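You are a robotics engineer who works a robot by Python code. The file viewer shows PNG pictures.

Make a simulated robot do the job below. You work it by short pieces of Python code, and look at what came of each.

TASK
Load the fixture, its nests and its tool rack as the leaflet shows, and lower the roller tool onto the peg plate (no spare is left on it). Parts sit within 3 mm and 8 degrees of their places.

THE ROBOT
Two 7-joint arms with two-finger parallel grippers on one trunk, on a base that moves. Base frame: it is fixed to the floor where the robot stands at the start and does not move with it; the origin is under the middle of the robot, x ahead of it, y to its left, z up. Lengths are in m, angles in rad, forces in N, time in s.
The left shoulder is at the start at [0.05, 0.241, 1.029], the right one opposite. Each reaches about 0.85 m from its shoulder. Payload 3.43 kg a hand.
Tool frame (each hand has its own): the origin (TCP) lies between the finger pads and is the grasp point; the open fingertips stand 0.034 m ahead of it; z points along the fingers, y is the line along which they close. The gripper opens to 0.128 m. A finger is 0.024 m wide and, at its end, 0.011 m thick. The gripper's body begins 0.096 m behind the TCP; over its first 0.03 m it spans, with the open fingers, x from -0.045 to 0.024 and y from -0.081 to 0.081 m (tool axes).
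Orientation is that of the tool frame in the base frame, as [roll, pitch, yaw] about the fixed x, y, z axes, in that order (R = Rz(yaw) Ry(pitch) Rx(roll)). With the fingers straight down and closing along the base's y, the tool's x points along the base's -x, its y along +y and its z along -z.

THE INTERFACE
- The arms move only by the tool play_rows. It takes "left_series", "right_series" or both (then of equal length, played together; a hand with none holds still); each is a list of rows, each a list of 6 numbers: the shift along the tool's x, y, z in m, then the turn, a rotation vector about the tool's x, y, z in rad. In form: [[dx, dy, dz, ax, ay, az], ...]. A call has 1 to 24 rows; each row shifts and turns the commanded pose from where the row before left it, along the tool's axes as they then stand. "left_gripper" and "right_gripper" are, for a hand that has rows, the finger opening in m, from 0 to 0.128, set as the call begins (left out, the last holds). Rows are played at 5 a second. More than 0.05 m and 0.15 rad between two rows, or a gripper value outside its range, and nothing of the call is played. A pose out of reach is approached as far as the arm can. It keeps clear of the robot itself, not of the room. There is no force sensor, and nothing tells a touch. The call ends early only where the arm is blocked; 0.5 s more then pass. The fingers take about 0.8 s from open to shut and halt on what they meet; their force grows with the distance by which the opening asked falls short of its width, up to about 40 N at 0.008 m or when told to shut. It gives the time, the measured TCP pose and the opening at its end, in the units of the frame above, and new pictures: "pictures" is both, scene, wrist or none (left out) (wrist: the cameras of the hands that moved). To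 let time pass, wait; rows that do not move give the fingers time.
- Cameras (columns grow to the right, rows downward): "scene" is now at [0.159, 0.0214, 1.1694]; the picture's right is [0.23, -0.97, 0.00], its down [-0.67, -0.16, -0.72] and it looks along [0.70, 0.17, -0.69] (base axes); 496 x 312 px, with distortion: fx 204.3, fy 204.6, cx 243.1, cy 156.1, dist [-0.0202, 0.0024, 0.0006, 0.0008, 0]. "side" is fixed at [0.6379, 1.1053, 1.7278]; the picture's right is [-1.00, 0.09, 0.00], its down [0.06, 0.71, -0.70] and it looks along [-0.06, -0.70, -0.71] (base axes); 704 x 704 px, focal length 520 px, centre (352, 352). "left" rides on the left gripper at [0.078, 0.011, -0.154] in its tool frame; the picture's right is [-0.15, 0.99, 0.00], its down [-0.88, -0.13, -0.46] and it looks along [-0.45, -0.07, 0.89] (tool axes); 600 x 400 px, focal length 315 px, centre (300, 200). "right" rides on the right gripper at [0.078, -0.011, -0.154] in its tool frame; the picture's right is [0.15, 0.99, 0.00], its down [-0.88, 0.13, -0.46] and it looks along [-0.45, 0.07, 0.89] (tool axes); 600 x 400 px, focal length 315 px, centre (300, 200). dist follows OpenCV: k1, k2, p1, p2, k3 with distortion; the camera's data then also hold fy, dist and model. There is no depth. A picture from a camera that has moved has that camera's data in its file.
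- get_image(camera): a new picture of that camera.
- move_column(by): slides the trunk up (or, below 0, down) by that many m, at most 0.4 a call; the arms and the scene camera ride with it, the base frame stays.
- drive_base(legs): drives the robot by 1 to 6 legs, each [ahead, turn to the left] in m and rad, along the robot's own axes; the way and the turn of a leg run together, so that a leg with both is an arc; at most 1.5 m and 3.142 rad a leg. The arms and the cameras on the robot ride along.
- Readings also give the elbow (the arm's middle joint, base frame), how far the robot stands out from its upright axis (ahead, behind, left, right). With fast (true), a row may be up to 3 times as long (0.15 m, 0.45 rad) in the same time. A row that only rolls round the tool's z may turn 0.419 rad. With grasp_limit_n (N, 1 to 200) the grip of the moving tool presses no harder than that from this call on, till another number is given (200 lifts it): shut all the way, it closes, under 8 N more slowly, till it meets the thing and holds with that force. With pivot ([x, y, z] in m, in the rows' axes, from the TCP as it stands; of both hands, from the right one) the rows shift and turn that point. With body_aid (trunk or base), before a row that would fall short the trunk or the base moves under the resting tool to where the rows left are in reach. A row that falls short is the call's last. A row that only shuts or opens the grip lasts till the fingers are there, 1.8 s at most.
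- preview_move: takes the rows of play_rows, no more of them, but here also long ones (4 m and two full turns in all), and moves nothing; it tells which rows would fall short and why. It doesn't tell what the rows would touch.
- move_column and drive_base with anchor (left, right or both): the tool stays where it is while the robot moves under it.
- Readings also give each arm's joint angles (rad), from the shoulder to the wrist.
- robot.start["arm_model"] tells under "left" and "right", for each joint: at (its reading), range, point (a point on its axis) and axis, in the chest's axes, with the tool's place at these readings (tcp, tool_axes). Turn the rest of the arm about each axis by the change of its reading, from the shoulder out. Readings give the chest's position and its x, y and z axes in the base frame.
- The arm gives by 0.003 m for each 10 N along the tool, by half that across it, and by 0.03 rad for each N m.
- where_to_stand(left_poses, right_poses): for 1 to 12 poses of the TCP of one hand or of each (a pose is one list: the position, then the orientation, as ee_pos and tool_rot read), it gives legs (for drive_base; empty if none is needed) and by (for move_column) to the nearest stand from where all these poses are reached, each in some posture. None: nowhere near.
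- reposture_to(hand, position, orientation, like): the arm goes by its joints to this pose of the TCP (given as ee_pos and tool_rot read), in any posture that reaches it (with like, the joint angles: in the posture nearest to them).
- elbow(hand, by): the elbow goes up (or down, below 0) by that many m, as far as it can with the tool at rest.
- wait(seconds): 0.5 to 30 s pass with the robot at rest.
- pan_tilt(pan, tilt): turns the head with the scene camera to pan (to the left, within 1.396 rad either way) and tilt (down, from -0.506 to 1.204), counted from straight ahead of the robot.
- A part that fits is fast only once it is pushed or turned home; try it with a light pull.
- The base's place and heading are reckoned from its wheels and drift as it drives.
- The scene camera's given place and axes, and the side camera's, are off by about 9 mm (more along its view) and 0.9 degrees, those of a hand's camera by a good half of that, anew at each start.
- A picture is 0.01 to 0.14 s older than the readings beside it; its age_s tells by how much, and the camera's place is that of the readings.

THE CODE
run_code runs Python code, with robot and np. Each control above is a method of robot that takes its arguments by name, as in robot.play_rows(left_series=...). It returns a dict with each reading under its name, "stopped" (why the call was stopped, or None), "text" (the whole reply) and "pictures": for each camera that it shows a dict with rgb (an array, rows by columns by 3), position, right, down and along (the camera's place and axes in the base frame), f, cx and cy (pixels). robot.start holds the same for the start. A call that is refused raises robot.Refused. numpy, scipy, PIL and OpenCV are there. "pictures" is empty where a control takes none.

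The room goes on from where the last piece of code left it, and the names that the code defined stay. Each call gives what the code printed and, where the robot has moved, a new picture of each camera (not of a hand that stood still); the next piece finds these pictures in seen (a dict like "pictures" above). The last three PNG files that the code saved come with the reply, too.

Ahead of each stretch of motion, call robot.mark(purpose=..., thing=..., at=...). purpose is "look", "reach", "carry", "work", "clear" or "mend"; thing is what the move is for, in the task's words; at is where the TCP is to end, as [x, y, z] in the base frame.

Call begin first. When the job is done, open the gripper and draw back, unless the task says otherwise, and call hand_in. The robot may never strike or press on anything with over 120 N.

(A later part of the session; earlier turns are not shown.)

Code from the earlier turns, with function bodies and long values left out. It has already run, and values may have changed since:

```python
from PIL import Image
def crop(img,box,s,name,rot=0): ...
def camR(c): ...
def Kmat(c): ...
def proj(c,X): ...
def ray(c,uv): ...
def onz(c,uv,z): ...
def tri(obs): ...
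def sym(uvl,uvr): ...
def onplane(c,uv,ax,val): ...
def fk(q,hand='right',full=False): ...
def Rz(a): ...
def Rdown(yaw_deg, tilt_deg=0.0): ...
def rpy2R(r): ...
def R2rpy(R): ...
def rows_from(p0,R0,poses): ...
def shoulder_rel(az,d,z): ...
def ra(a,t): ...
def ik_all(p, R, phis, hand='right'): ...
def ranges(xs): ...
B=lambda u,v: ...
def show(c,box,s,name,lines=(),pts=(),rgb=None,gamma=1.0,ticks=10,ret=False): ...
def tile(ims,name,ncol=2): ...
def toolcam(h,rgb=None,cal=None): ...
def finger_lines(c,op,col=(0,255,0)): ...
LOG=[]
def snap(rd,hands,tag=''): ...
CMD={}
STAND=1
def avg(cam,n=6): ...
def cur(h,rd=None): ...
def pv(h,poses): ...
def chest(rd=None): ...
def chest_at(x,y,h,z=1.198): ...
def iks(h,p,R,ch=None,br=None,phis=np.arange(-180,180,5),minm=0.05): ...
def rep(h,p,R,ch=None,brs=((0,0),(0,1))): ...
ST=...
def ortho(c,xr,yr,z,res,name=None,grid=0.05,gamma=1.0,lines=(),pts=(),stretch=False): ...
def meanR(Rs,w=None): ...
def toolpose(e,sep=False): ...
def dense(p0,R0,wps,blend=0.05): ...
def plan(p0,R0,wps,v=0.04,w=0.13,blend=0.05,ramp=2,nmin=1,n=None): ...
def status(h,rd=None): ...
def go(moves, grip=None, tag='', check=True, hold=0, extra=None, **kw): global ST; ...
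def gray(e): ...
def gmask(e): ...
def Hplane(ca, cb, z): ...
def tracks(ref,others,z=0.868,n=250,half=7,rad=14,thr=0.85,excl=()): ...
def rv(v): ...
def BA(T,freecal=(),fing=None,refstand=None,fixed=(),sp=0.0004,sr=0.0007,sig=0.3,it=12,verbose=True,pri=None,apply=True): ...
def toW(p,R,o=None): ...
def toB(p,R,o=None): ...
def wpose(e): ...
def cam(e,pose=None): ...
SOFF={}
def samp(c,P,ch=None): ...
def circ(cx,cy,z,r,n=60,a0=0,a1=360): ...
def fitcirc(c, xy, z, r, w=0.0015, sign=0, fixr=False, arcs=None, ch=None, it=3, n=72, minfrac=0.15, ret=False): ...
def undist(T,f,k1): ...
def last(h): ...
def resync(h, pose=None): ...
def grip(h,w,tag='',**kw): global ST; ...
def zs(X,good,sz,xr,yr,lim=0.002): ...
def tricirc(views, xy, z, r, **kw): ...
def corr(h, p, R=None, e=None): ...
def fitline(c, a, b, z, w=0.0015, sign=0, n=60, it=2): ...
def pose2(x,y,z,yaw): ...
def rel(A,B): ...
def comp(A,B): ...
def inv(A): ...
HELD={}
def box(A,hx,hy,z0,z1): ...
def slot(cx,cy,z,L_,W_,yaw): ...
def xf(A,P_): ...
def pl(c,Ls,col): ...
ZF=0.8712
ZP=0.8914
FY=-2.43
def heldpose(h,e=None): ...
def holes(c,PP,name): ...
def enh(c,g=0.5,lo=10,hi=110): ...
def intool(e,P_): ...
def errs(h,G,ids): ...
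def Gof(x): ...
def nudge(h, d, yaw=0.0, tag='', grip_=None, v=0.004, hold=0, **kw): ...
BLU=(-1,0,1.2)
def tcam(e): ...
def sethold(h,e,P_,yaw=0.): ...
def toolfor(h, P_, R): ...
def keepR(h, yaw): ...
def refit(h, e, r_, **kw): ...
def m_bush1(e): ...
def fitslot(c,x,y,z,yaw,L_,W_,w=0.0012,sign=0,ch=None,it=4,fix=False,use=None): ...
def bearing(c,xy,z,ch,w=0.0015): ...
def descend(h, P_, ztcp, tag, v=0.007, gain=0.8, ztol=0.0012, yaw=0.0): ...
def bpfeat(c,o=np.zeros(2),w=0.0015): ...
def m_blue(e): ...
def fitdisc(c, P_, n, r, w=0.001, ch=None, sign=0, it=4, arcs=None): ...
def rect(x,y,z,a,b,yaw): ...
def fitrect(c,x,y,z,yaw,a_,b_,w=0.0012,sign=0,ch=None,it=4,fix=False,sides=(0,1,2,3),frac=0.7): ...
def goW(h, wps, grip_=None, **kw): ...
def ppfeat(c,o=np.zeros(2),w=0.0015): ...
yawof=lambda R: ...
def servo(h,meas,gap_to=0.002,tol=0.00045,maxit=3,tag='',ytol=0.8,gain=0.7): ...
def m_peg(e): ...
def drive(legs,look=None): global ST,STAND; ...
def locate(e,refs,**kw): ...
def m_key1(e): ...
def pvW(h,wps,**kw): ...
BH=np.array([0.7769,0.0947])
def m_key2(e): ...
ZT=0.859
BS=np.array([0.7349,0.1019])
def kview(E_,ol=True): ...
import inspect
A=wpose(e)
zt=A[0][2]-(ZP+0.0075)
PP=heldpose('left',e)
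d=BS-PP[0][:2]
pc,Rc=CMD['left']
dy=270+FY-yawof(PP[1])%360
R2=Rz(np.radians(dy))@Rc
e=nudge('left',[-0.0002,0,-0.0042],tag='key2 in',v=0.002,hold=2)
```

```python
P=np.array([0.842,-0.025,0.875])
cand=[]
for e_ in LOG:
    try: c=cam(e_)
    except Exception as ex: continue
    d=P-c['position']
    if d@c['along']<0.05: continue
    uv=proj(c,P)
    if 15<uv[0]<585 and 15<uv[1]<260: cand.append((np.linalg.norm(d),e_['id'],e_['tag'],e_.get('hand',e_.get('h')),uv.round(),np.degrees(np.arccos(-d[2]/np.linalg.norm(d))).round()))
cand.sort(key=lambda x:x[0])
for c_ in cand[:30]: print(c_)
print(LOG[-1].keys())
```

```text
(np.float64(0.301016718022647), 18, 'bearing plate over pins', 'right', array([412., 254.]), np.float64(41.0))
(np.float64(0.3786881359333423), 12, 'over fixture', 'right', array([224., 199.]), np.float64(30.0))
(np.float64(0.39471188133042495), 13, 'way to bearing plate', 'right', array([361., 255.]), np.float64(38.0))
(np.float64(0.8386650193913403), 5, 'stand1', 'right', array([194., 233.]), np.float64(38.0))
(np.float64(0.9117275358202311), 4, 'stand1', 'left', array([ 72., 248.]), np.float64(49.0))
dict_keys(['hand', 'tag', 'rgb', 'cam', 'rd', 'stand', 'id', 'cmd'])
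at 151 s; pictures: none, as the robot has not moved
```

```python
def q7s(h,p,R,phi=None):
    s=iks(h,*toB(np.array(p),R))
    if not s: return None
    return s
for name,p in [('shaft1',(0.842,-0.025,0.912)),('BH',(0.7769,0.0947,0.935)),('NP',(0.7273,-0.0269,0.909)),('red',(0.855,0.583,0.897)),('sp1',(0.915,0.631,0.896))]:
    for yw in (180,210,240,270,300,330,0):
        print(name,yw,rep('left',*toB(np.array(p),Rdown(yw))))
s=iks('left',*CMD['left']);q=np.array(ST['left_joint angles'])
print(sorted([(round(np.abs(o['q']-q).max(),2),o['phi'],o['br']) for o in s])[:3])
print([ (j['range']) for j in robot.start['arm_model']['left']['joints']] if 'joints' in robot.start['arm_model']['left'] else robot.start['arm_model']['left'])
```

```text
shaft1 180 d=0.578 az=  18 (0, 0) -180..-35 45..175 | (0, 1) -160..-35 45..160
shaft1 210 d=0.578 az=  18 (0, 0) -180..-35 45..175 | (0, 1) -160..-35 45..160
shaft1 240 d=0.578 az=  18 (0, 0) -180..-35 45..175 | (0, 1) -160..-35 45..160
shaft1 270 d=0.578 az=  18 (0, 0) -180..-35 45..175 | (0, 1) -160..-35 45..160
shaft1 300 d=0.578 az=  18 (0, 0) -180..-35 150..175 | (0, 1) -160..-35 45..160
shaft1 330 d=0.578 az=  18 (0, 0) -125..-50 45..170 | (0, 1) -160..-35 45..160
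shaft1 0 d=0.578 az=  18 (0, 0) -180..-35 45..175 | (0, 1) -160..-35 45..160
BH 180 d=0.457 az=  25 (0, 0) -125..-30 65..125 | (0, 1) -120..-55 65..125
BH 210 d=0.457 az=  25 (0, 0) -125..-30 65..125 | (0, 1) -125..-30 65..125
BH 240 d=0.457 az=  25 (0, 0) -125..-30 65..125 | (0, 1) -125..-30 65..125
BH 270 d=0.457 az=  25 (0, 0) -125..-30 65..125 | (0, 1) -125..-30 65..125
BH 300 d=0.457 az=  25 (0, 0) -125..-30 65..120 | (0, 1) -125..-30 65..125
BH 330 d=0.457 az=  25 (0, 0) -125..-30 65..125 | (0, 1) -125..-30 65..125
BH 0 d=0.457 az=  25 (0, 0) -120..-55 65..125 | (0, 1) -125..-30 65..125
NP 180 d=0.494 az=  10 (0, 0) -135..-135 -50..-40 50..135 | (0, 1) -135..-135 -45..-40 50..135
NP 210 d=0.494 az=  10 (0, 0) -135..-135 -50..-40 50..135 | (0, 1) -135..-135 -50..-40 50..135
NP 240 d=0.494 az=  10 (0, 0) -135..-135 -50..-40 50..135 | (0, 1) -135..-135 -50..-40 50..135
NP 270 d=0.494 az=  10 (0, 0) -135..-135 -50..-40 125..135 | (0, 1) -135..-135 -50..-40 50..135
NP 300 d=0.494 az=  10 (0, 0) -135..-135 -50..-40 50..135 | (0, 1) -135..-135 -50..-40 50..135
NP 330 d=0.494 az=  10 (0, 0) -135..-135 -50..-40 50..135 | (0, 1) -135..-135 -50..-40 50..135
NP 0 d=0.494 az=  10 (0, 0) -135..-135 -45..-40 50..135 | (0, 1) -135..-135 -50..-40 50..135
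red 180 d=0.545 az=  84 (0, 0) -155..-20 105..155 | (0, 1) -155..0 150..155
red 210 d=0.545 az=  84 (0, 0) -155..-20 105..155 | (0, 1) -155..-20 105..155
red 240 d=0.545 az=  84 (0, 0) -155..-20 105..155 | (0, 1) -155..-145 -30..0 105..155
red 270 d=0.545 az=  84 (0, 0) -155..-20 105..155 | (0, 1) -155..0 105..155
red 300 d=0.545 az=  84 (0, 0) -155..-20 105..155 | (0, 1) -155..0 105..155
red 330 d=0.545 az=  84 (0, 0) -155..-20 105..155 | (0, 1) -155..0 105..155
red 0 d=0.545 az=  84 (0, 0) -155..-20 150..155 | (0, 1) -155..0 105..155
sp1 180 d=0.620 az=  85 (0, 0) - | (0, 1) -
sp1 210 d=0.620 az=  85 (0, 0) - | (0, 1) -
sp1 240 d=0.620 az=  85 (0, 0) - | (0, 1) -
sp1 270 d=0.620 az=  85 (0, 0) - | (0, 1) -
sp1 300 d=0.620 az=  85 (0, 0) - | (0, 1) -
sp1 330 d=0.620 az=  85 (0, 0) - | (0, 1) -
sp1 0 d=0.620 az=  85 (0, 0) - | (0, 1) -
[(np.float64(1.43), 110, (0, 0)), (np.float64(1.55), 115, (0, 0)), (np.float64(1.66), 120, (0, 0))]
{'at': [-0.37978, 2.49355, 0.76131, 1.23098, 2.35393, -1.93697, 0.34732], 'range': [[-1.15192, 2.96706], [-0.40143, 2.56563], [-2.56563, 2.56563], [0.03491, 2.51327], [-2.86234, 2.86234], [-2.00713, 2.00713], [-3.00197, 3.00197]], 'point': [[0.05, 0.1767, 0.0], [0.05, 0.2411, 0.0], [0.0775, 0.2973, 0.0689], [0.1582, 0.4173, 0.2319], [0.2425, 0.4019, 0.2795], [0.4216, 0.3371, 0.3526], [0.4216, 0.3371, 0.2976]], 'axis': [[0.0, -1.0, 0.0], [0.9287, 0.0, -0.3707], [-0.2956, -0.6036, -0.7405], [0.4787, 0.5772, -0.6616], [-0.878, 0.3174, -0.3584], [-0.3399, -0.9405, -0.0001], [-0.0003, 0.0, 1.0]], 'slides': [False, False, False, False, False, False, False], 'tcp': [0.4217, 0.3371, 0.1166], 'tool_axes': [[-1.0, -0.0005, -0.0003], [-0.0005, 1.0, 0.0], [0.0003, 0.0, -1.0]]}
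at 151 s; pictures: none, as the robot has not moved
```

```python
robot.mark(purpose='clear',thing='second key',at=[0.7356,0.1054,0.97])
ek=grip('left',0.02,'key2 released')
robot.mark(purpose='reach',thing='first shaft',at=list(toB(np.array([0.842,-0.025,0.912]),Rdown(240))[0]))
pw,Rw=toW(*CMD['left'],SOFF[STAND])
wps=[(pw+[0,0,0.05],Rw,0.03),(np.array([0.838,-0.022,0.965]),Rdown(240))]
print(pvW('left',wps))
e=goW('left',wps,0.03,tag='over shaft1',v=0.03)
c=cam(e)
show(c,(150,80,450,280),4,'a.png')
Image.fromarray(np.vstack([kview(ek),kview(ek,False)])).resize((1090,1092),Image.BICUBIC).save('b.png')
```

```text
left t=151.6 pos [0.7356 0.1054 0.9261] err mm [ 0.3 -1.4  0.1] mrad [-1.4 -1.9 -2. ] open 0.0204 q [ 1.87  1.24 -2.05  1.77  1.63 -1.35  3.  ] el [0.68 0.4  1.23] stop None
every row is in reach
left t=153.9 pos [ 0.8385 -0.0183  0.9656] err mm [-0.6 -1.2  0.8] mrad [3.7 0.1 1.3] open 0.0298 q [ 1.74  0.71 -1.96  0.85  1.85 -1.45  2.11] el [0.68 0.23 1.23] stop None
tip [0.7347 0.1013 0.8913]
tip [0.7347 0.1013 0.8913]
at 154 s; pictures: scene, left, side, a.png, b.png
```

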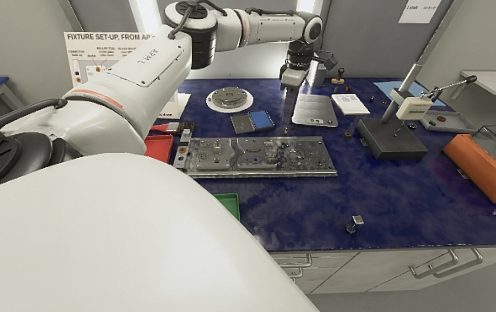

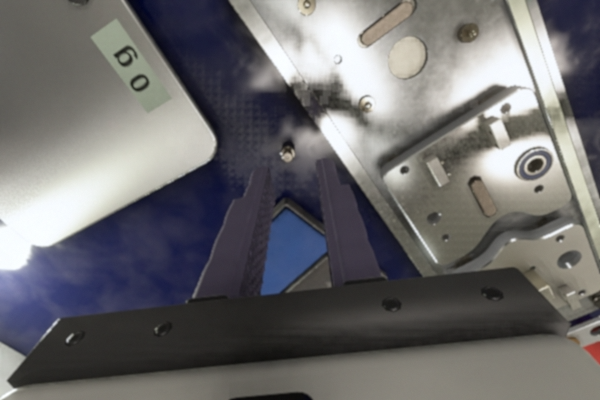

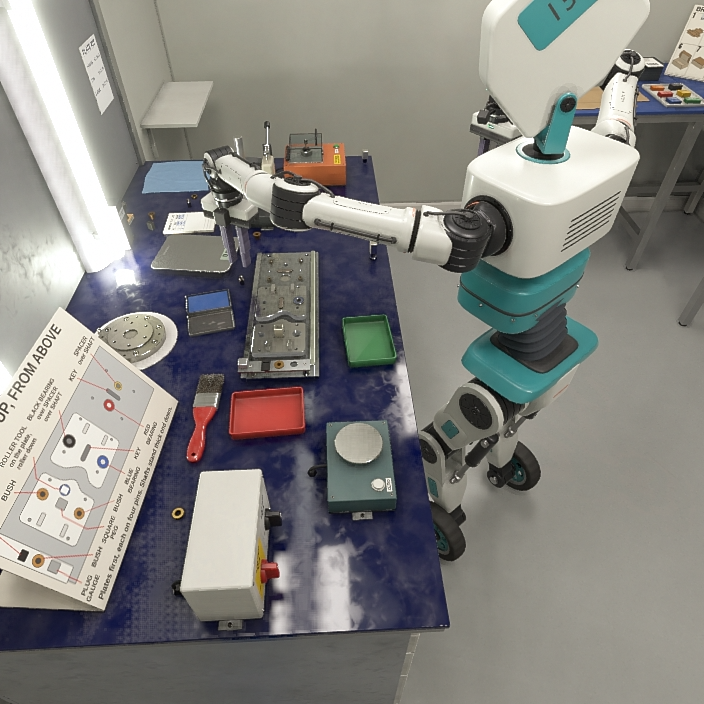

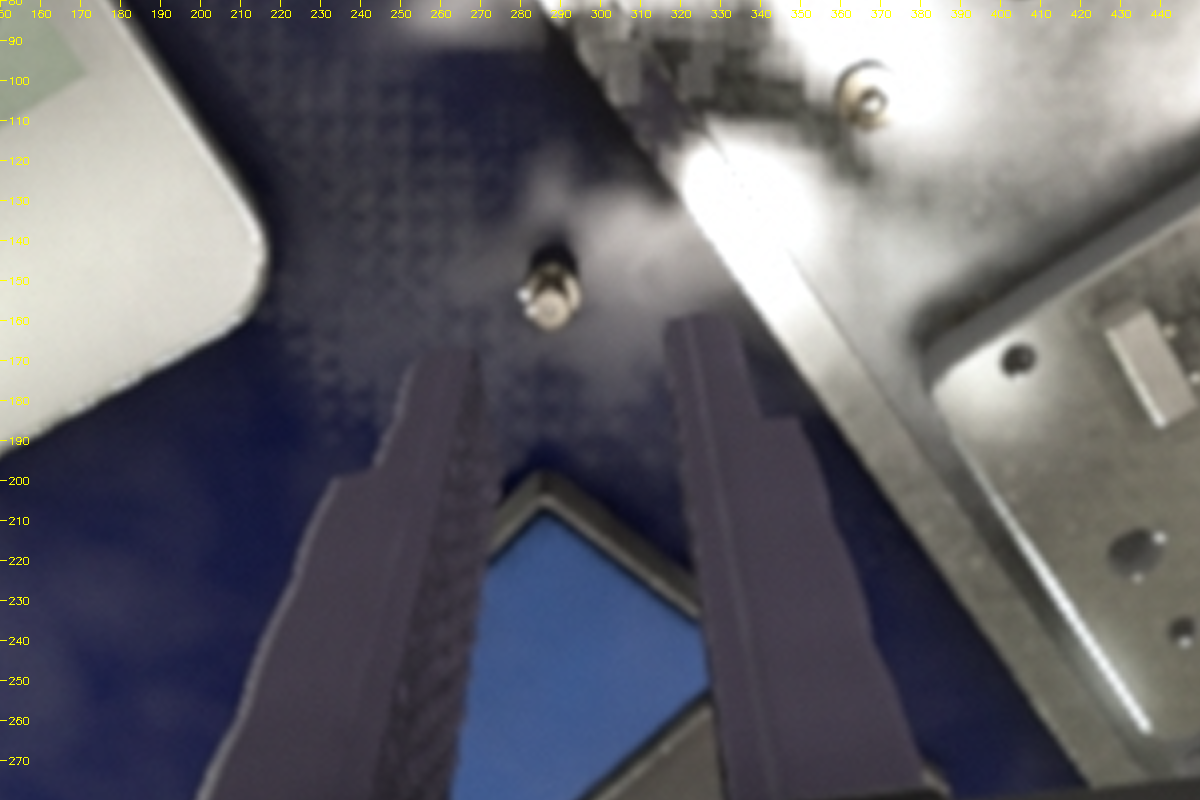

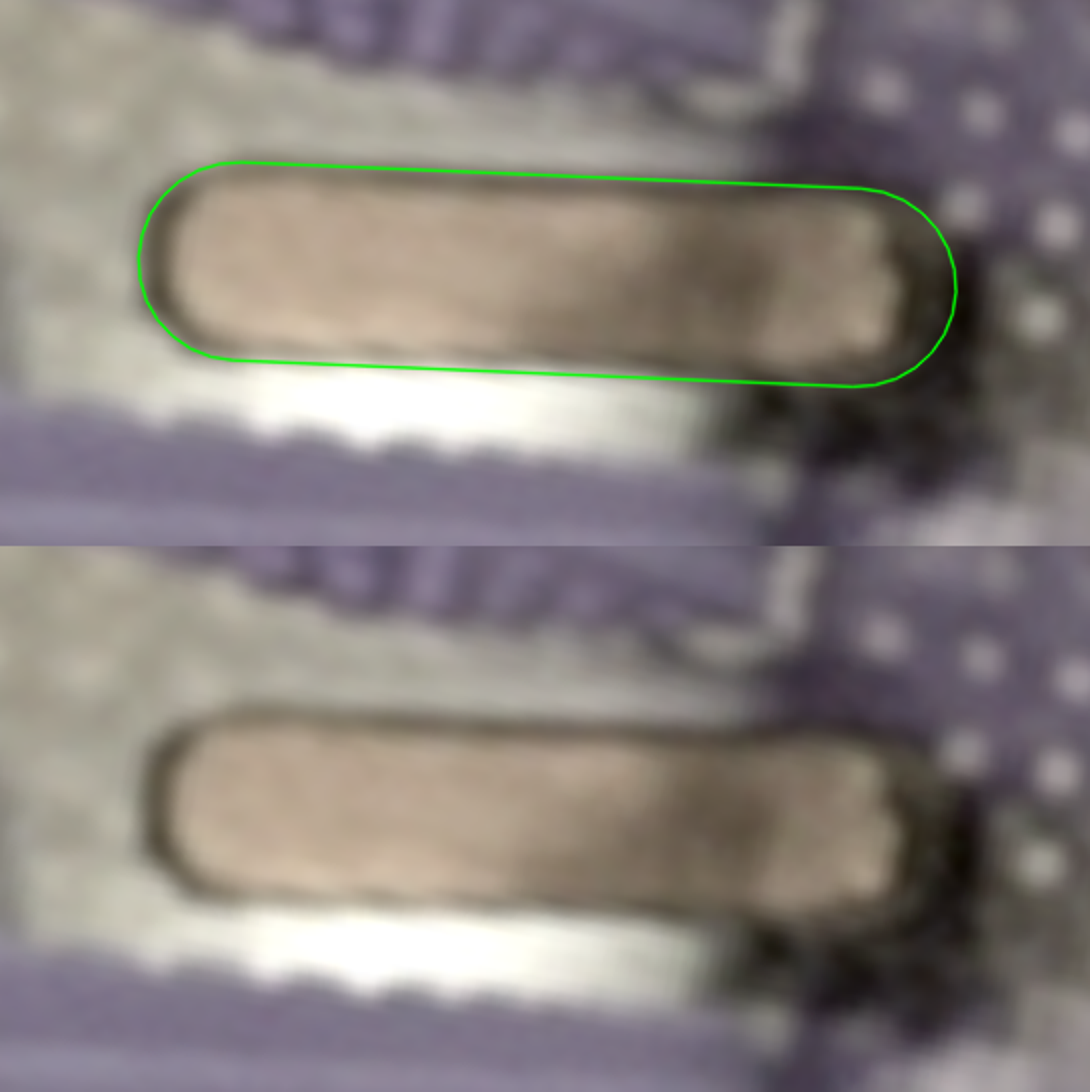

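```python
es1=e
def avge(e,n=8):
    e['rgb']=avg(e['hand'],n)['rgb'];return cam(e)
c=avge(e)
P=np.array([0.842,-0.025,0.872])
ims=[]
for c_ in [c,cam(LOG[18]),cam(LOG[12]),cam(LOG[13])]:
    u=proj(c_,P);ims.append(show(c_,(u[0]-22,u[1]-22,u[0]+22,u[1]+22),12,None,gamma=0.7,ticks=5));print(u,c_['position'])
tile(ims,'a.png')
```

```text
[290.0363 151.9603] [ 0.7826 -0.089   1.1266]
[410.9462 252.4167] [0.7241 0.1335 1.1022]
[224.5386 197.4049] [0.6631 0.0349 1.2033]
[360.8638 253.9657] [ 0.5969 -0.0094  1.184 ]
at 154 s; pictures: a.png
```

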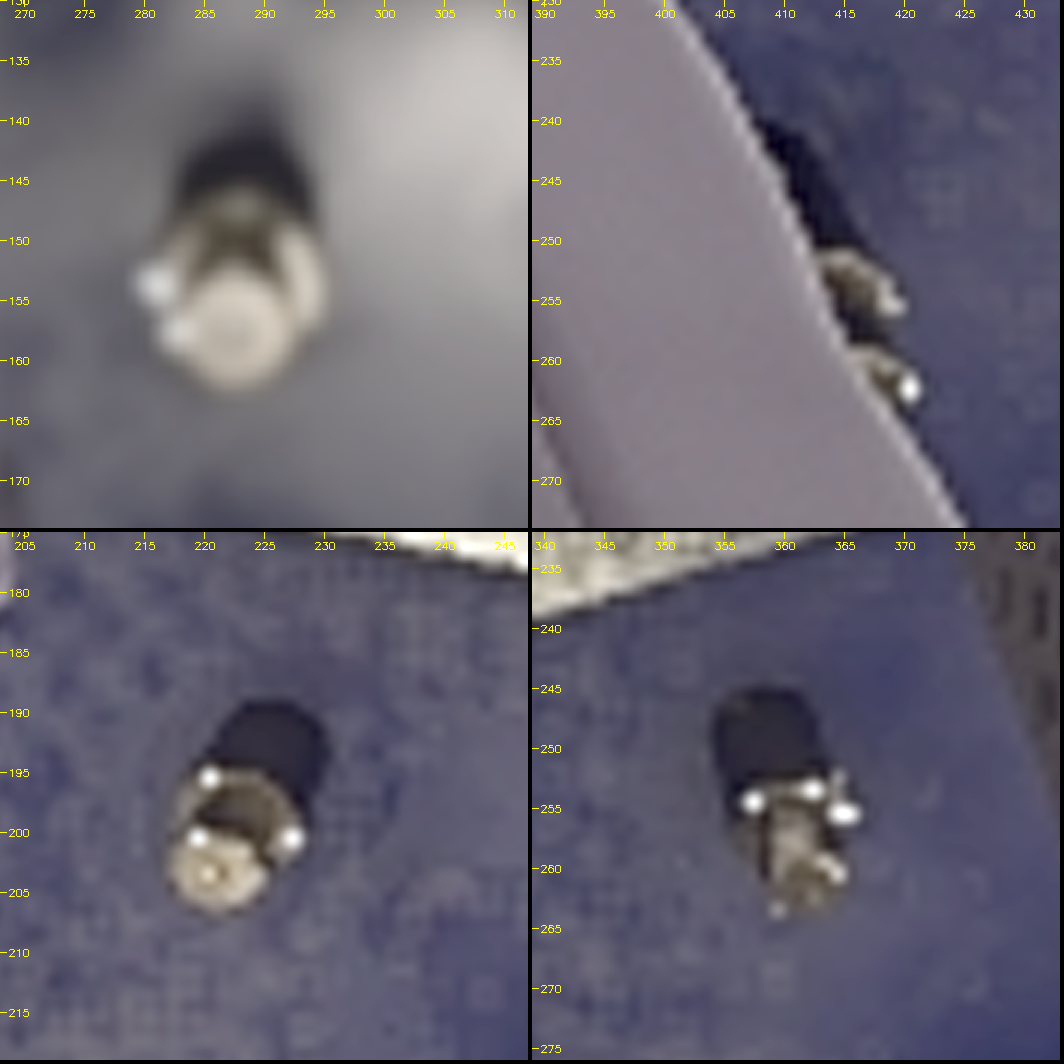

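```python
c18,c12_,c13_=cam(LOG[18]),cam(LOG[12]),cam(LOG[13])
Xt,r_=tri([(c,(287.5,157.4)),(c12_,(221.1,203.2)),(c13_,(361.7,261.3)),(c18,(416.6,262.5))]);print(Xt,r_)
Xs,r_=tri([(c,(288.0,153.2)),(c12_,(223.0,199.8)),(c13_,(360.3,257.0)),(c18,(413.8,255.8))]);print(Xs,r_)
ims=[]
for c_ in [c,c18,c12_,c13_]:
    u=proj(c_,P);L=[(proj(c_,circ(Xt[0],Xt[1],z_,r__)),col) for z_,r__,col in [(Xt[2],0.004,(0,255,0)),(Xs[2],0.006,(255,0,0)),(ZT,0.006,(255,255,0))]]
    ims.append(show(c_,(u[0]-22,u[1]-22,u[0]+22,u[1]+22),12,None,gamma=0.7,ticks=5,lines=L))
tile(ims,'a.png')
# both keys and the nests
ortho(enh(c,0.8,20,230),(0.68,0.80),(-0.10,0.14),ZF,0.0002,'b.png',grid=0.02)
```

```text
[ 0.8434 -0.0262  0.8845] [array([-0. , -0.5]), array([-0.1, -0.1]), array([0.4, 0.2]), array([-0. , -0.1])]
[ 0.8436 -0.0262  0.8753] [array([-0.4,  0.1]), array([-0.2, -0.1]), array([ 0.5, -0.1]), array([-0.3,  0.1])]
at 154 s; pictures: a.png, b.png
```

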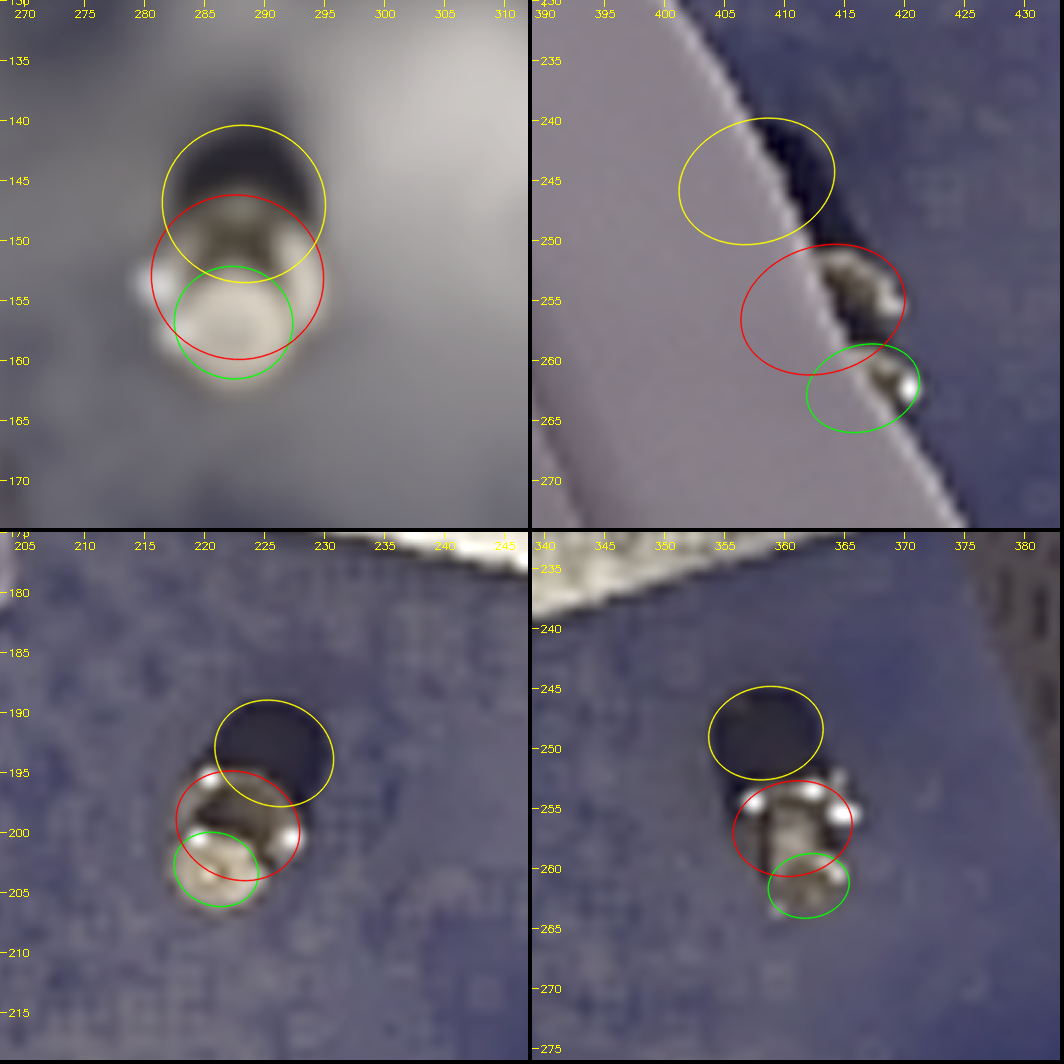

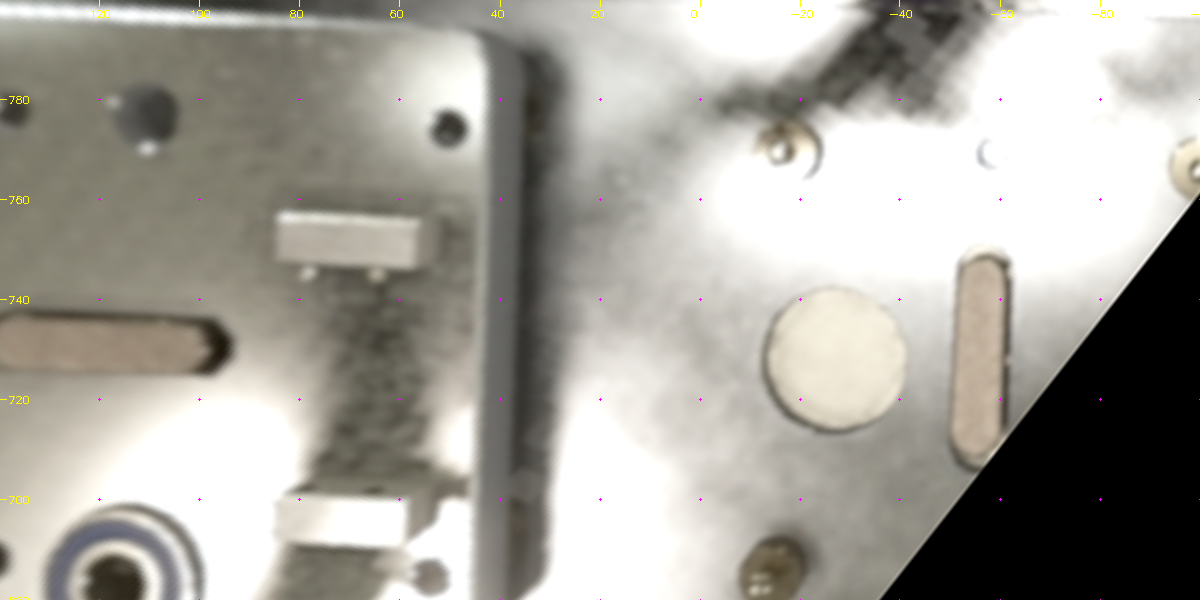

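```python
for uv in [(322,130),(335,150),(305,108)]: print(onz(c,uv,0.87))
SH1=np.array([0.8435,-0.0262,0.8845])
A=wpose(e)
d=np.r_[SH1[:2]-(A[0]+A[1][:,2]*0.03)[:2],0.9057-A[0][2]]
print(d)
pw,Rw=toW(*CMD['left'],SOFF[STAND])
e=goW('left',[(np.r_[SH1[:2],0.94],Rdown(240),0.01),(np.r_[SH1[:2],0.9055],Rdown(240))],0.024,tag='at shaft1',v=0.02,hold=1)
c=avge(e,6);print(wpose(e))
f=fitcirc(c,SH1,SH1[2],0.004,w=0.001,arcs=[(-30,150)],fixr=True);print(f,intool(e,np.r_[f[:2],SH1[2]]))
u=proj(c,SH1);L=[(proj(c,circ(SH1[0],SH1[1],z_,r__)),col) for z_,r__,col in [(Xt[2],0.004,(0,255,0)),(Xs[2],0.006,(255,0,0)),(ZT,0.006,(255,255,0))]]
tile([show(c,(u[0]-30,u[1]-40,u[0]+30,u[1]+20),9,None,gamma=0.7,ticks=5,lines=L_) for L_ in (L,[])],'a.png')
```

```text
[ 0.8099 -0.0228  0.87  ]
[ 0.8114 -0.0021  0.87  ]
[ 0.81   -0.0455  0.87  ]
[ 0.0059 -0.0034 -0.0603]
left t=155.5 pos [ 0.8446 -0.0228  0.9047] err mm [-0.2 -1.9 -0.8] mrad [4.6 1.1 0.9] open 0.024 q [ 1.6   0.66 -1.93  0.74  1.84 -1.36  2.06] el [0.67 0.21 1.2 ] stop None
(array([ 0.8435, -0.0278,  0.9054]), array([[-0.4997, -0.8662, -0.0015],
       [-0.8662,  0.4997,  0.0041],
       [-0.0028,  0.0033, -1.    ]]))
[ 0.8429 -0.0253  0.004   0.0002] [-0.0018  0.0016  0.0209]
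at 156 s; pictures: scene, left, side, a.png
```

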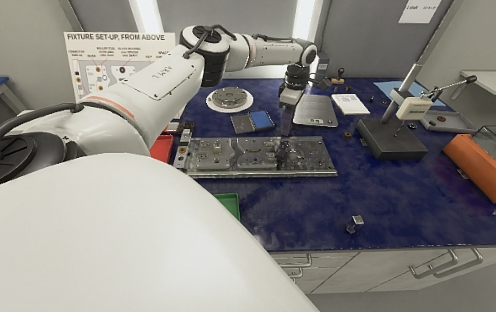

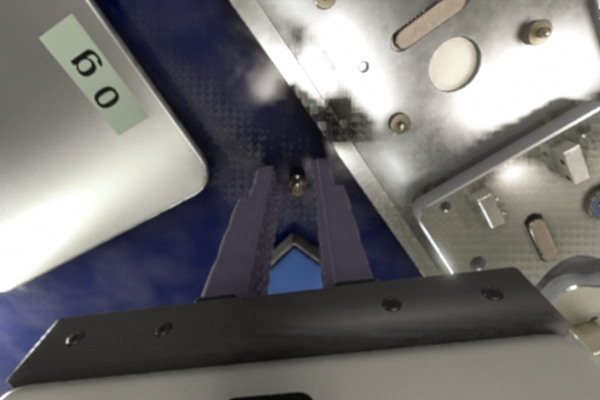

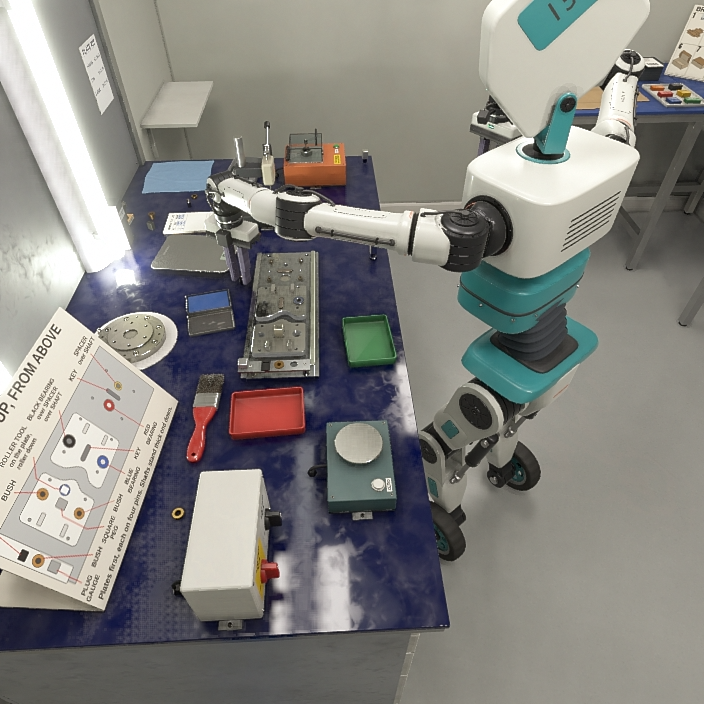

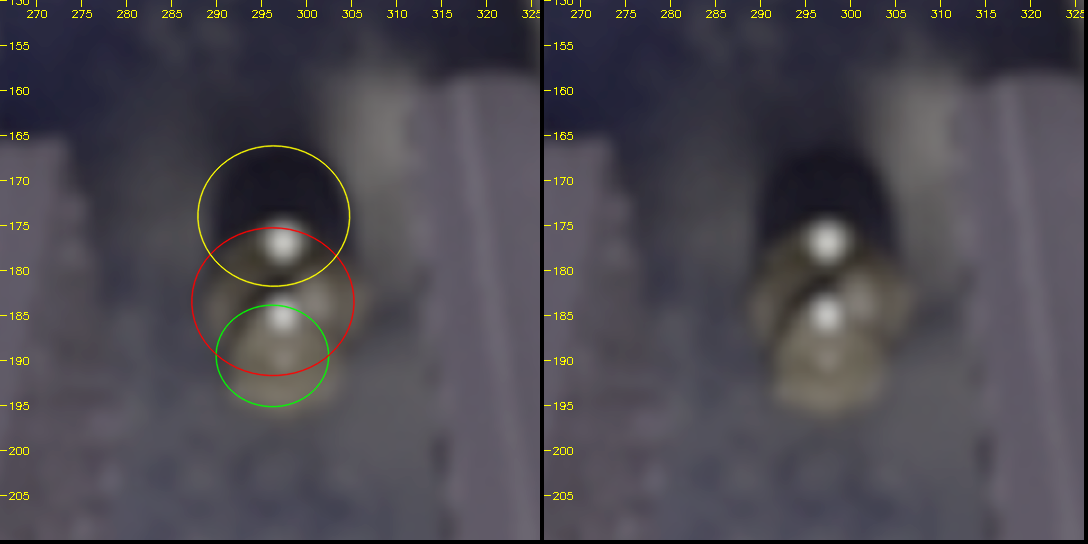

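```python
A=wpose(e);d=A[1]@np.array([-0.0006,0.0011,0]);d[2]=0
e0=e
e=nudge('left',d,grip_=0.0,tag='shaft1 gripped',hold=6)
c=avge(e,8);print(wpose(e))
f=fitcirc(c,SH1,SH1[2],0.004,w=0.001,arcs=[(-10,130)],fixr=True);print(f,intool(e,np.r_[f[:2],SH1[2]]))
A=wpose(e);t=intool(e,np.r_[f[:2],SH1[2]]);t[1]=0;Pc=A[0]+A[1]@t
u=proj(c,SH1);L=[(proj(c,circ(Pc[0],Pc[1],z_,r__)),col) for z_,r__,col in [(Xt[2],0.004,(0,255,0)),(Xs[2],0.006,(255,0,0)),(ZT,0.006,(255,255,0))]]
tile([show(enh(c,0.7,10,140),(u[0]-22,u[1]-35,u[0]+22,u[1]+15),12,None,ticks=5,lines=L_) for L_ in (L,[])],'a.png')
```

```text
left t=157.0 pos [ 0.8437 -0.0229  0.9049] err mm [ 0.  -2.1 -0.4] mrad [4.5 1.1 1.6] open 0.024 q [ 1.6   0.66 -1.93  0.76  1.84 -1.36  2.07] el [0.67 0.22 1.2 ] stop None
(array([ 0.8433, -0.0268,  0.9052]), array([[-0.4988, -0.8667, -0.0006],
       [-0.8667,  0.4988,  0.004 ],
       [-0.0032,  0.0025, -1.    ]]))
[ 0.8437 -0.0261  0.004   0.0002] [-0.0008 -0.      0.0207]
at 157 s; pictures: scene, side, a.png
```

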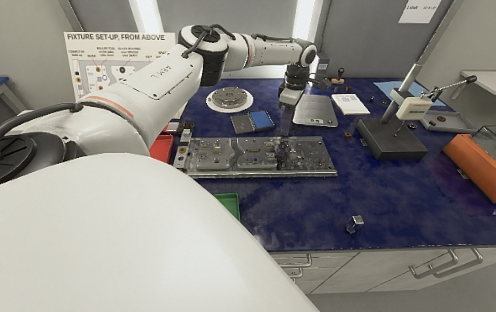

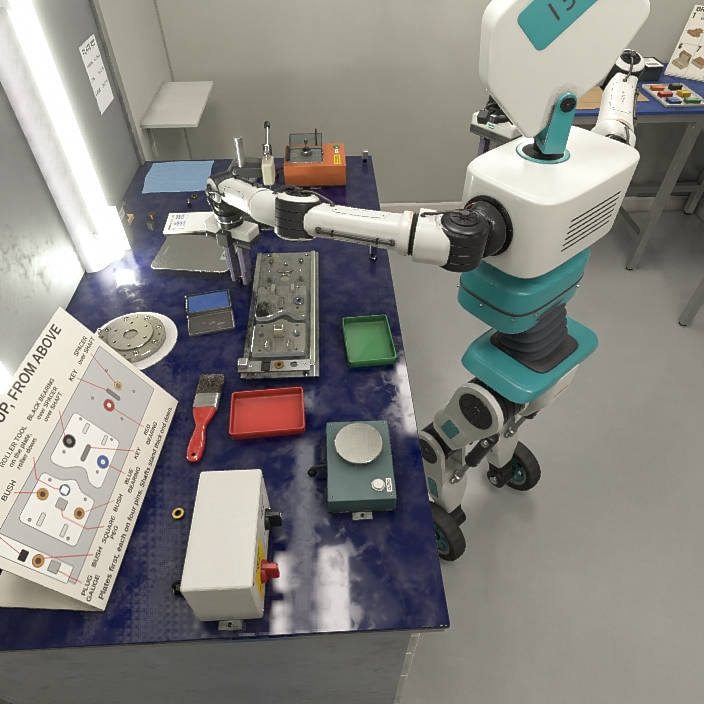

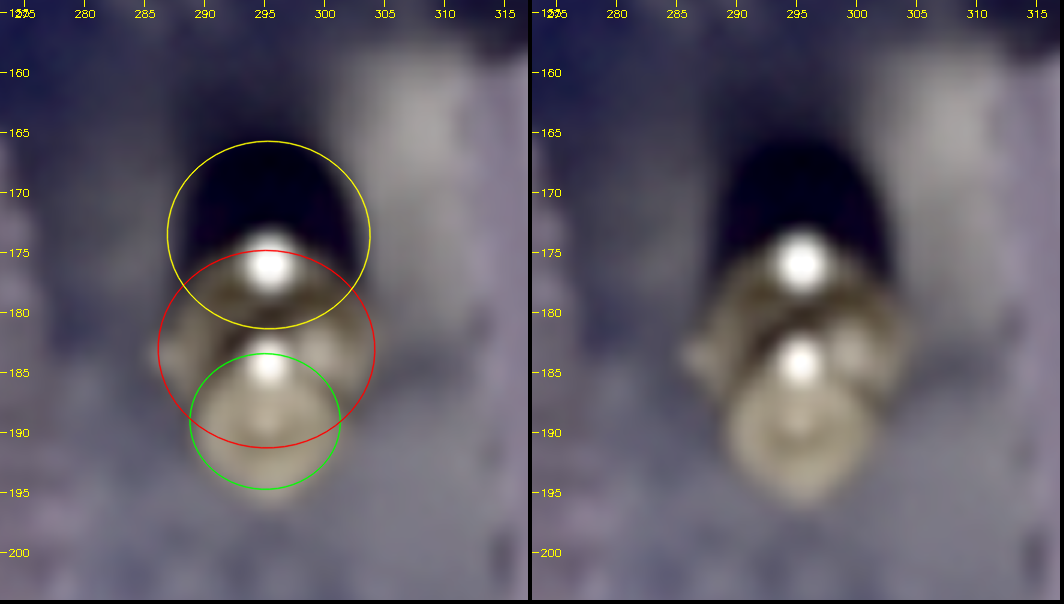

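```python
def nudge(h,d,yaw=0.,tag='',grip_=None,v=0.004,hold=0,**kw):
    # d in world axes
    pc,Rc=CMD[h];o=SOFF.get(STAND,np.zeros(3))
    return go({h:[(pc+Rz(-o[2])@np.array(d,float),Rz(np.radians(yaw))@Rc)]},None if grip_ is None else {h:grip_},tag=tag,v=v,hold=hold,check=False,**kw)
e1=e
e=grip('left',0.0,'shaft1 gripped',grasp_limit_n=20)
c=avge(e,8);print(wpose(e))
f=fitcirc(c,SH1,SH1[2],0.004,w=0.001,arcs=[(-10,130)],fixr=True);print(f,intool(e,np.r_[f[:2],SH1[2]]))
A=wpose(e);t=intool(e,np.r_[f[:2],SH1[2]]);t[1]=0;Pc=A[0]+A[1]@t
u=proj(c,SH1);L=[(proj(c,circ(Pc[0],Pc[1],z_,r__)),col) for z_,r__,col in [(Xt[2],0.004,(0,255,0)),(Xs[2],0.006,(255,0,0)),(ZT,0.006,(255,255,0))]]
tile([show(enh(c,0.7,10,140),(u[0]-22,u[1]-35,u[0]+22,u[1]+15),12,None,ticks=5,lines=L_) for L_ in (L,[])],'a.png')
```

```text
left t=158.2 pos [ 0.8436 -0.023   0.9048] err mm [-0.  -2.1 -0.5] mrad [4.5 1.1 1.6] open 0.0109 q [ 1.6   0.66 -1.93  0.76  1.84 -1.36  2.07] el [0.67 0.22 1.2 ] stop None
(array([ 0.8432, -0.0269,  0.9051]), array([[-0.4989, -0.8667, -0.0006],
       [-0.8667,  0.4989,  0.004 ],
       [-0.0032,  0.0025, -1.    ]]))
[ 0.843  -0.0256  0.004   0.0002] [-0.0009  0.0007  0.0206]
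at 158 s; pictures: scene, left, side, a.png
```

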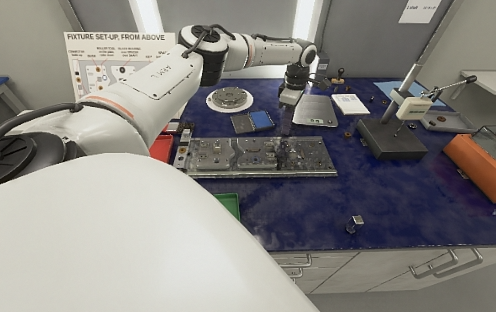

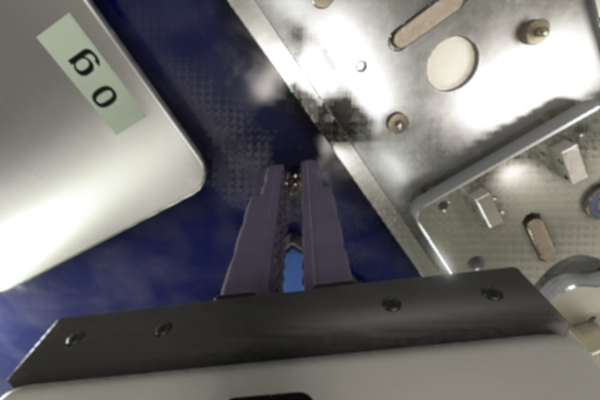

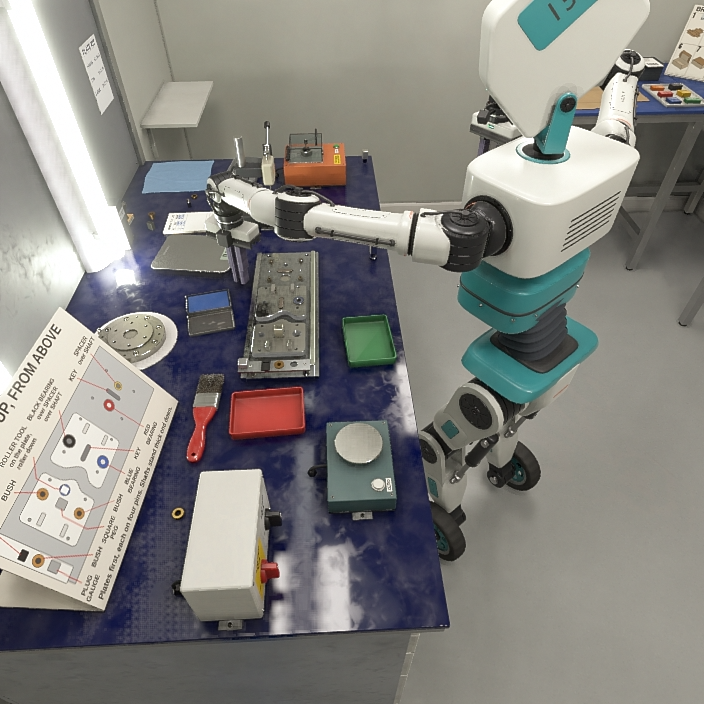

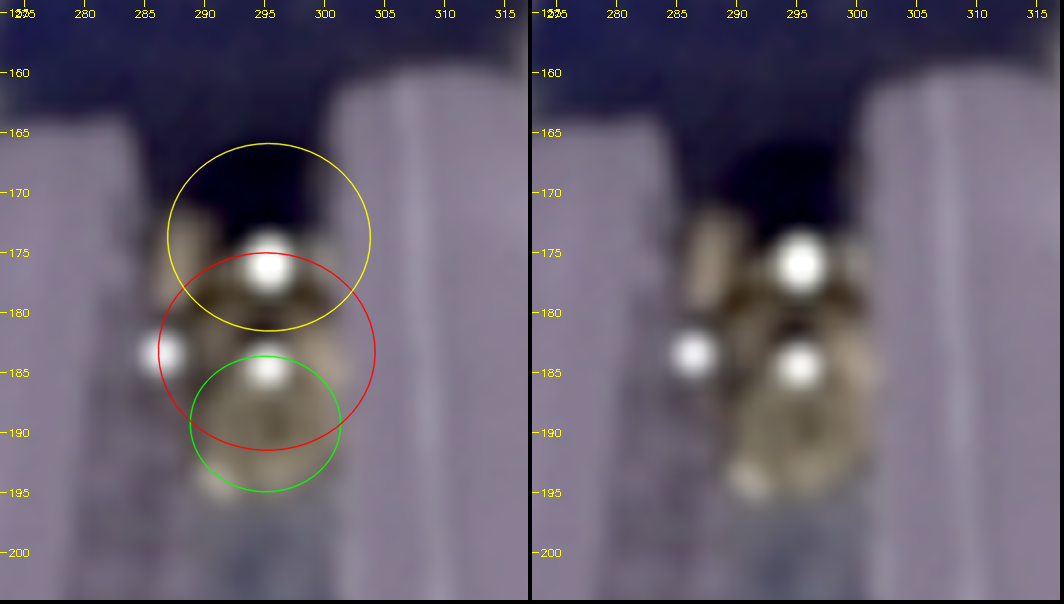

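```python
A=wpose(e);HELD['left']=(np.array([-0.0009,0,A[0][2]-ZT]),A[1].T@Rz(0))
Rk=keepR('left',240)
robot.mark(purpose='carry',thing='first shaft',at=list(toB(*toolfor('left',np.r_[BH,ZP-0.007],Rk))[0]))
pw,Rw=toW(*CMD['left'],SOFF[STAND])
wps=[(pw+[0,0,0.068],Rk,0.03),(toolfor('left',np.r_[BH,ZP+0.036],Rk)[0],Rk,0.012),(toolfor('left',np.r_[BH,ZP+0.02],Rk)[0],Rk)]
e=goW('left',wps,tag='shaft1 over hole',v=0.028,hold=1)
c=avge(e,6);PP=heldpose('left',e)
def feats(c,o=np.zeros(2)):
    out={}
    out['hole']=fitcirc(c,BH+o,ZP,0.0061,w=0.0015,sign=1,arcs=[(160,320)],fixr=True)[:2]-BH
    out['blue']=bearing(c,np.array([0.6915,0.098])+o,0.8945,BLU)[0][:2]-[0.6915,0.0979]
    return out
print(feats(c))
tile([ortho(enh(c,0.8,20,200),(0.67,0.80),(0.02,0.14),ZP,0.00022,grid=0.02),ortho(enh(c,0.8,20,200),(0.76,0.795),(0.077,0.112),ZP,0.00006,grid=0.005,lines=[(circ(*BH,ZP,0.00615),(0,255,0))])],'a.png')
```

```text
left t=160.7 pos [0.7792 0.0988 0.957 ] err mm [ 1.4  0.5 -1.3] mrad [-0.3 -0.4  1.3] open 0.0108 q [ 1.91  1.18 -2.04  1.58  1.7  -1.43  2.37] el [0.68 0.38 1.23] stop None
held at [0.7786 0.0953 0.9106] [-0.    0.01 -0.01]
{'hole': array([0.002 , 0.0019]), 'blue': array([-0.0003,  0.0002])}
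at 161 s; pictures: scene, left, side, a.png
```

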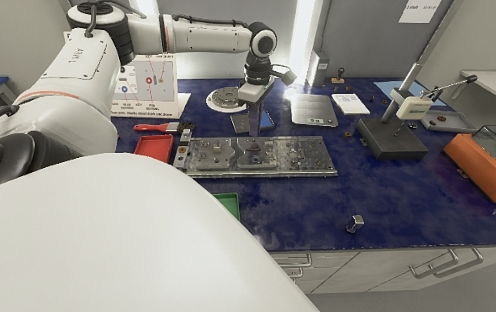

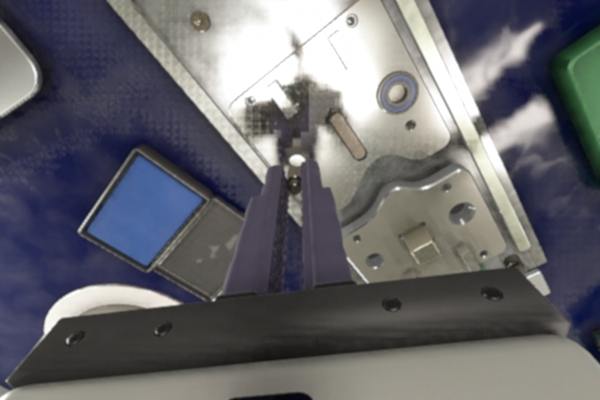

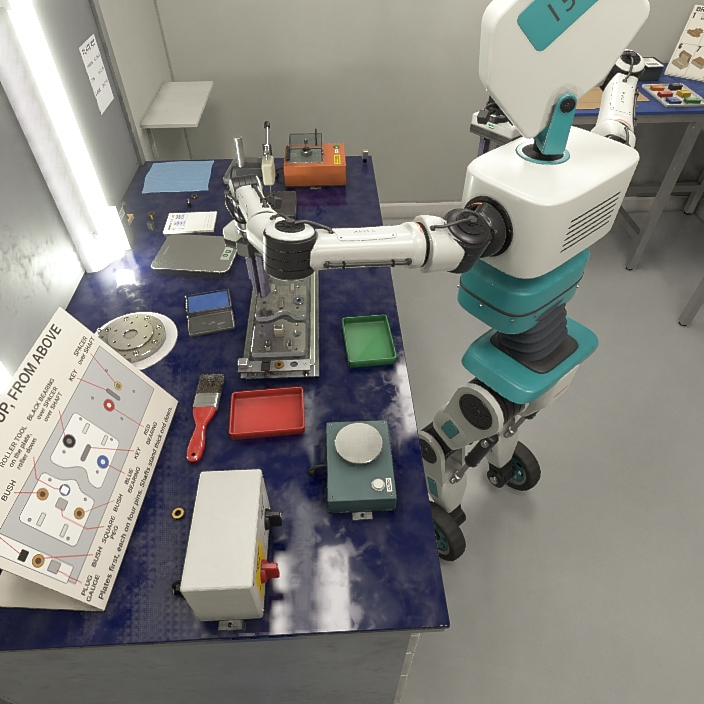

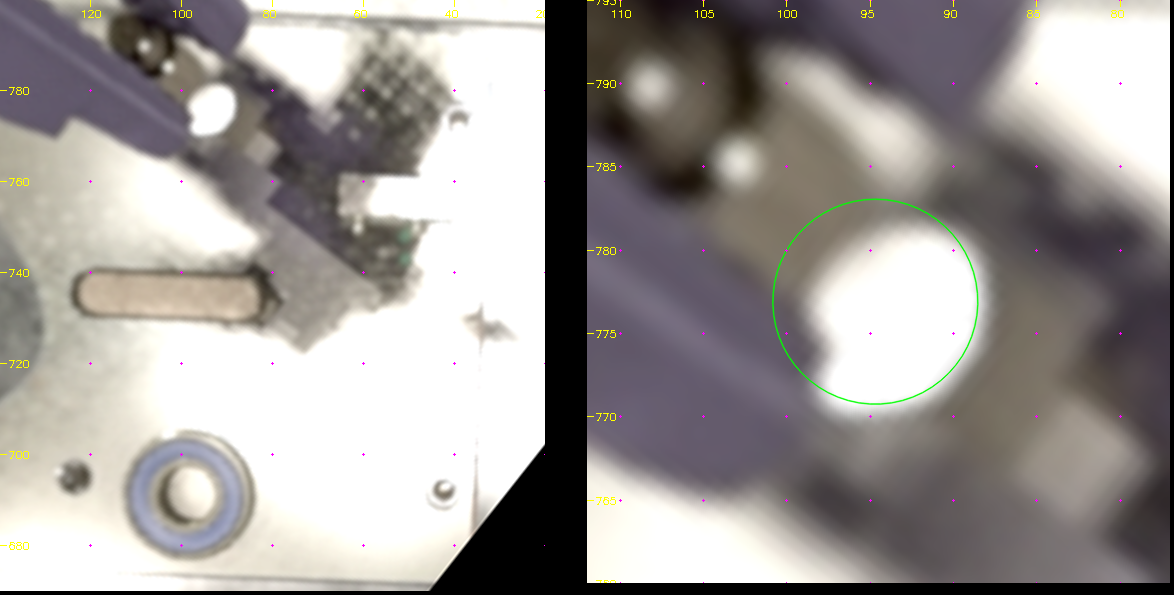

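```python
f=fitcirc(c,BH,ZP,0.0066,w=0.001,sign=-1,arcs=[(160,320)]);print(np.round((f-[*BH,0,0])*1000,2))
f=fitcirc(c,BH,ZP,0.0066,w=0.001,sign=-1,arcs=[(160,320)],fixr=True);print(np.round((f-[*BH,0,0])*1000,2))
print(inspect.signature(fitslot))
k=fitslot(c,BS[0],BS[1],ZP+0.002,87.6,0.040,0.0098,w=0.0008,ch=(1,0,-1),sign=-1);print(k)
kk=fitslot(cam(ek),BS[0],BS[1],ZP+0.002,87.6,0.040,0.0098,w=0.0008,ch=(1,0,-1),sign=-1);print(kk, m_key2(ek))
print(bpfeat(c))
```

```text
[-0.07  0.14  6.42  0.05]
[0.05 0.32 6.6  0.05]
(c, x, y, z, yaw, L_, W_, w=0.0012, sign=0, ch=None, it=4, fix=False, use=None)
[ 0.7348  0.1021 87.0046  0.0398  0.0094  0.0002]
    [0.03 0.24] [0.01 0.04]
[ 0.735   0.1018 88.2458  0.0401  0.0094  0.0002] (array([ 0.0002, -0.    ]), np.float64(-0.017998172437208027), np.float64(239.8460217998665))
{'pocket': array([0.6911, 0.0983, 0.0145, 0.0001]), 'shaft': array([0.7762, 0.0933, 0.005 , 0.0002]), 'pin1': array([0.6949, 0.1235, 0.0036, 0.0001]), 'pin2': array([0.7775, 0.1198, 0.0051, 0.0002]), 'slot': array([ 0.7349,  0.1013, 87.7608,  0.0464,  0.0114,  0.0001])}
at 161 s; pictures: none, as the robot has not moved
```

```python
def bpoff(c):
    b=bearing(c,np.array([0.6915,0.098]),0.8945,BLU)[0][:2]-[0.6915,0.0979]
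    k=fitslot(c,*(np.array([0.7349,0.1019])+b),ZP+0.002,87.6,0.040,0.0094,w=0.0008,ch=(1,0,-1),sign=-1,fix=True)[:2]-[0.7349,0.1019]
    print('    blue',np.round(b*1000,2),'key',np.round(k*1000,2));return b,k
def m_sh1(e):
    c=cam(e);PP=comp(wpose(e),HELD['left']);b,k=bpoff(c)
    return BH+(b+[0.0002,0]+k)/2-PP[0][:2],PP[0][2]-ZP
print(m_sh1(e))
e=goW('left',[(toolfor('left',np.r_[BH-[0.0006,0],ZP+0.003],Rk)[0],Rk)],tag='shaft1 low',v=0.007,hold=2)
print(servo('left',m_sh1,gap_to=0.0015,tol=0.0003,maxit=2,tag='shaft1'))
e=last('left');c=cam(e);PP=heldpose('left',e)
u=proj(c,PP[0]);L=[(proj(c,circ(PP[0][0],PP[0][1],PP[0][2]+z_,r__)),col) for z_,r__,col in [(0.0255,0.004,(0,255,0)),(0.0163,0.006,(255,0,0)),(0,0.006,(255,255,0))]]+[(proj(c,circ(*BH,ZP,0.00615)),(0,255,255))]
tile([show(enh(c,0.7,10,200),(u[0]-22,u[1]-22,u[0]+22,u[1]+28),12,None,ticks=5,lines=L_) for L_ in (L,[])],'a.png')
```

```text
blue [-0.33  0.23] key [-0.13  0.26]
(array([-0.0018, -0.0003]), np.float64(0.01917623740333596))
left t=162.1 pos [0.7779 0.0965 0.9403] err mm [ 0.8 -1.4 -0.9] mrad [0.1 1.  1.9] open 0.0108 q [ 1.88  1.18 -2.04  1.58  1.69 -1.39  2.37] el [0.69 0.38 1.23] stop None
    blue [-0.35 -0.24] key [-0.21 -0.06]
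  off mm [-0.54  0.99] gap 2.6 yaw 0.00
left t=162.8 pos [0.7776 0.0974 0.9396] err mm [ 0.7 -1.2 -0.8] mrad [1.  0.4 0.6] open 0.0108 q [ 1.87  1.18 -2.04  1.58  1.68 -1.39  2.38] el [0.69 0.38 1.23] stop None
    blue [-0.18 -0.31] key [-0.18 -0.27]
  off mm [-0.01  0.36] gap 1.4 yaw 0.00
left t=163.3 pos [0.7775 0.0974 0.9395] err mm [ 1.  -1.4 -0.8] mrad [0.8 0.1 1.5] open 0.0108 q [ 1.87  1.18 -2.04  1.58  1.68 -1.39  2.38] el [0.69 0.38 1.23] stop None
    blue [ 0.04 -0.27] key [-0.04 -0.4 ]
  off mm [0.01 0.27] gap 1.4 yaw 0.00
(True, array([0.    , 0.0003]), np.float64(0.001398153553307968))
held at [0.777  0.0941 0.8928] [ 0.02  0.01 -0.01]
at 163 s; pictures: scene, left, side, a.png
```

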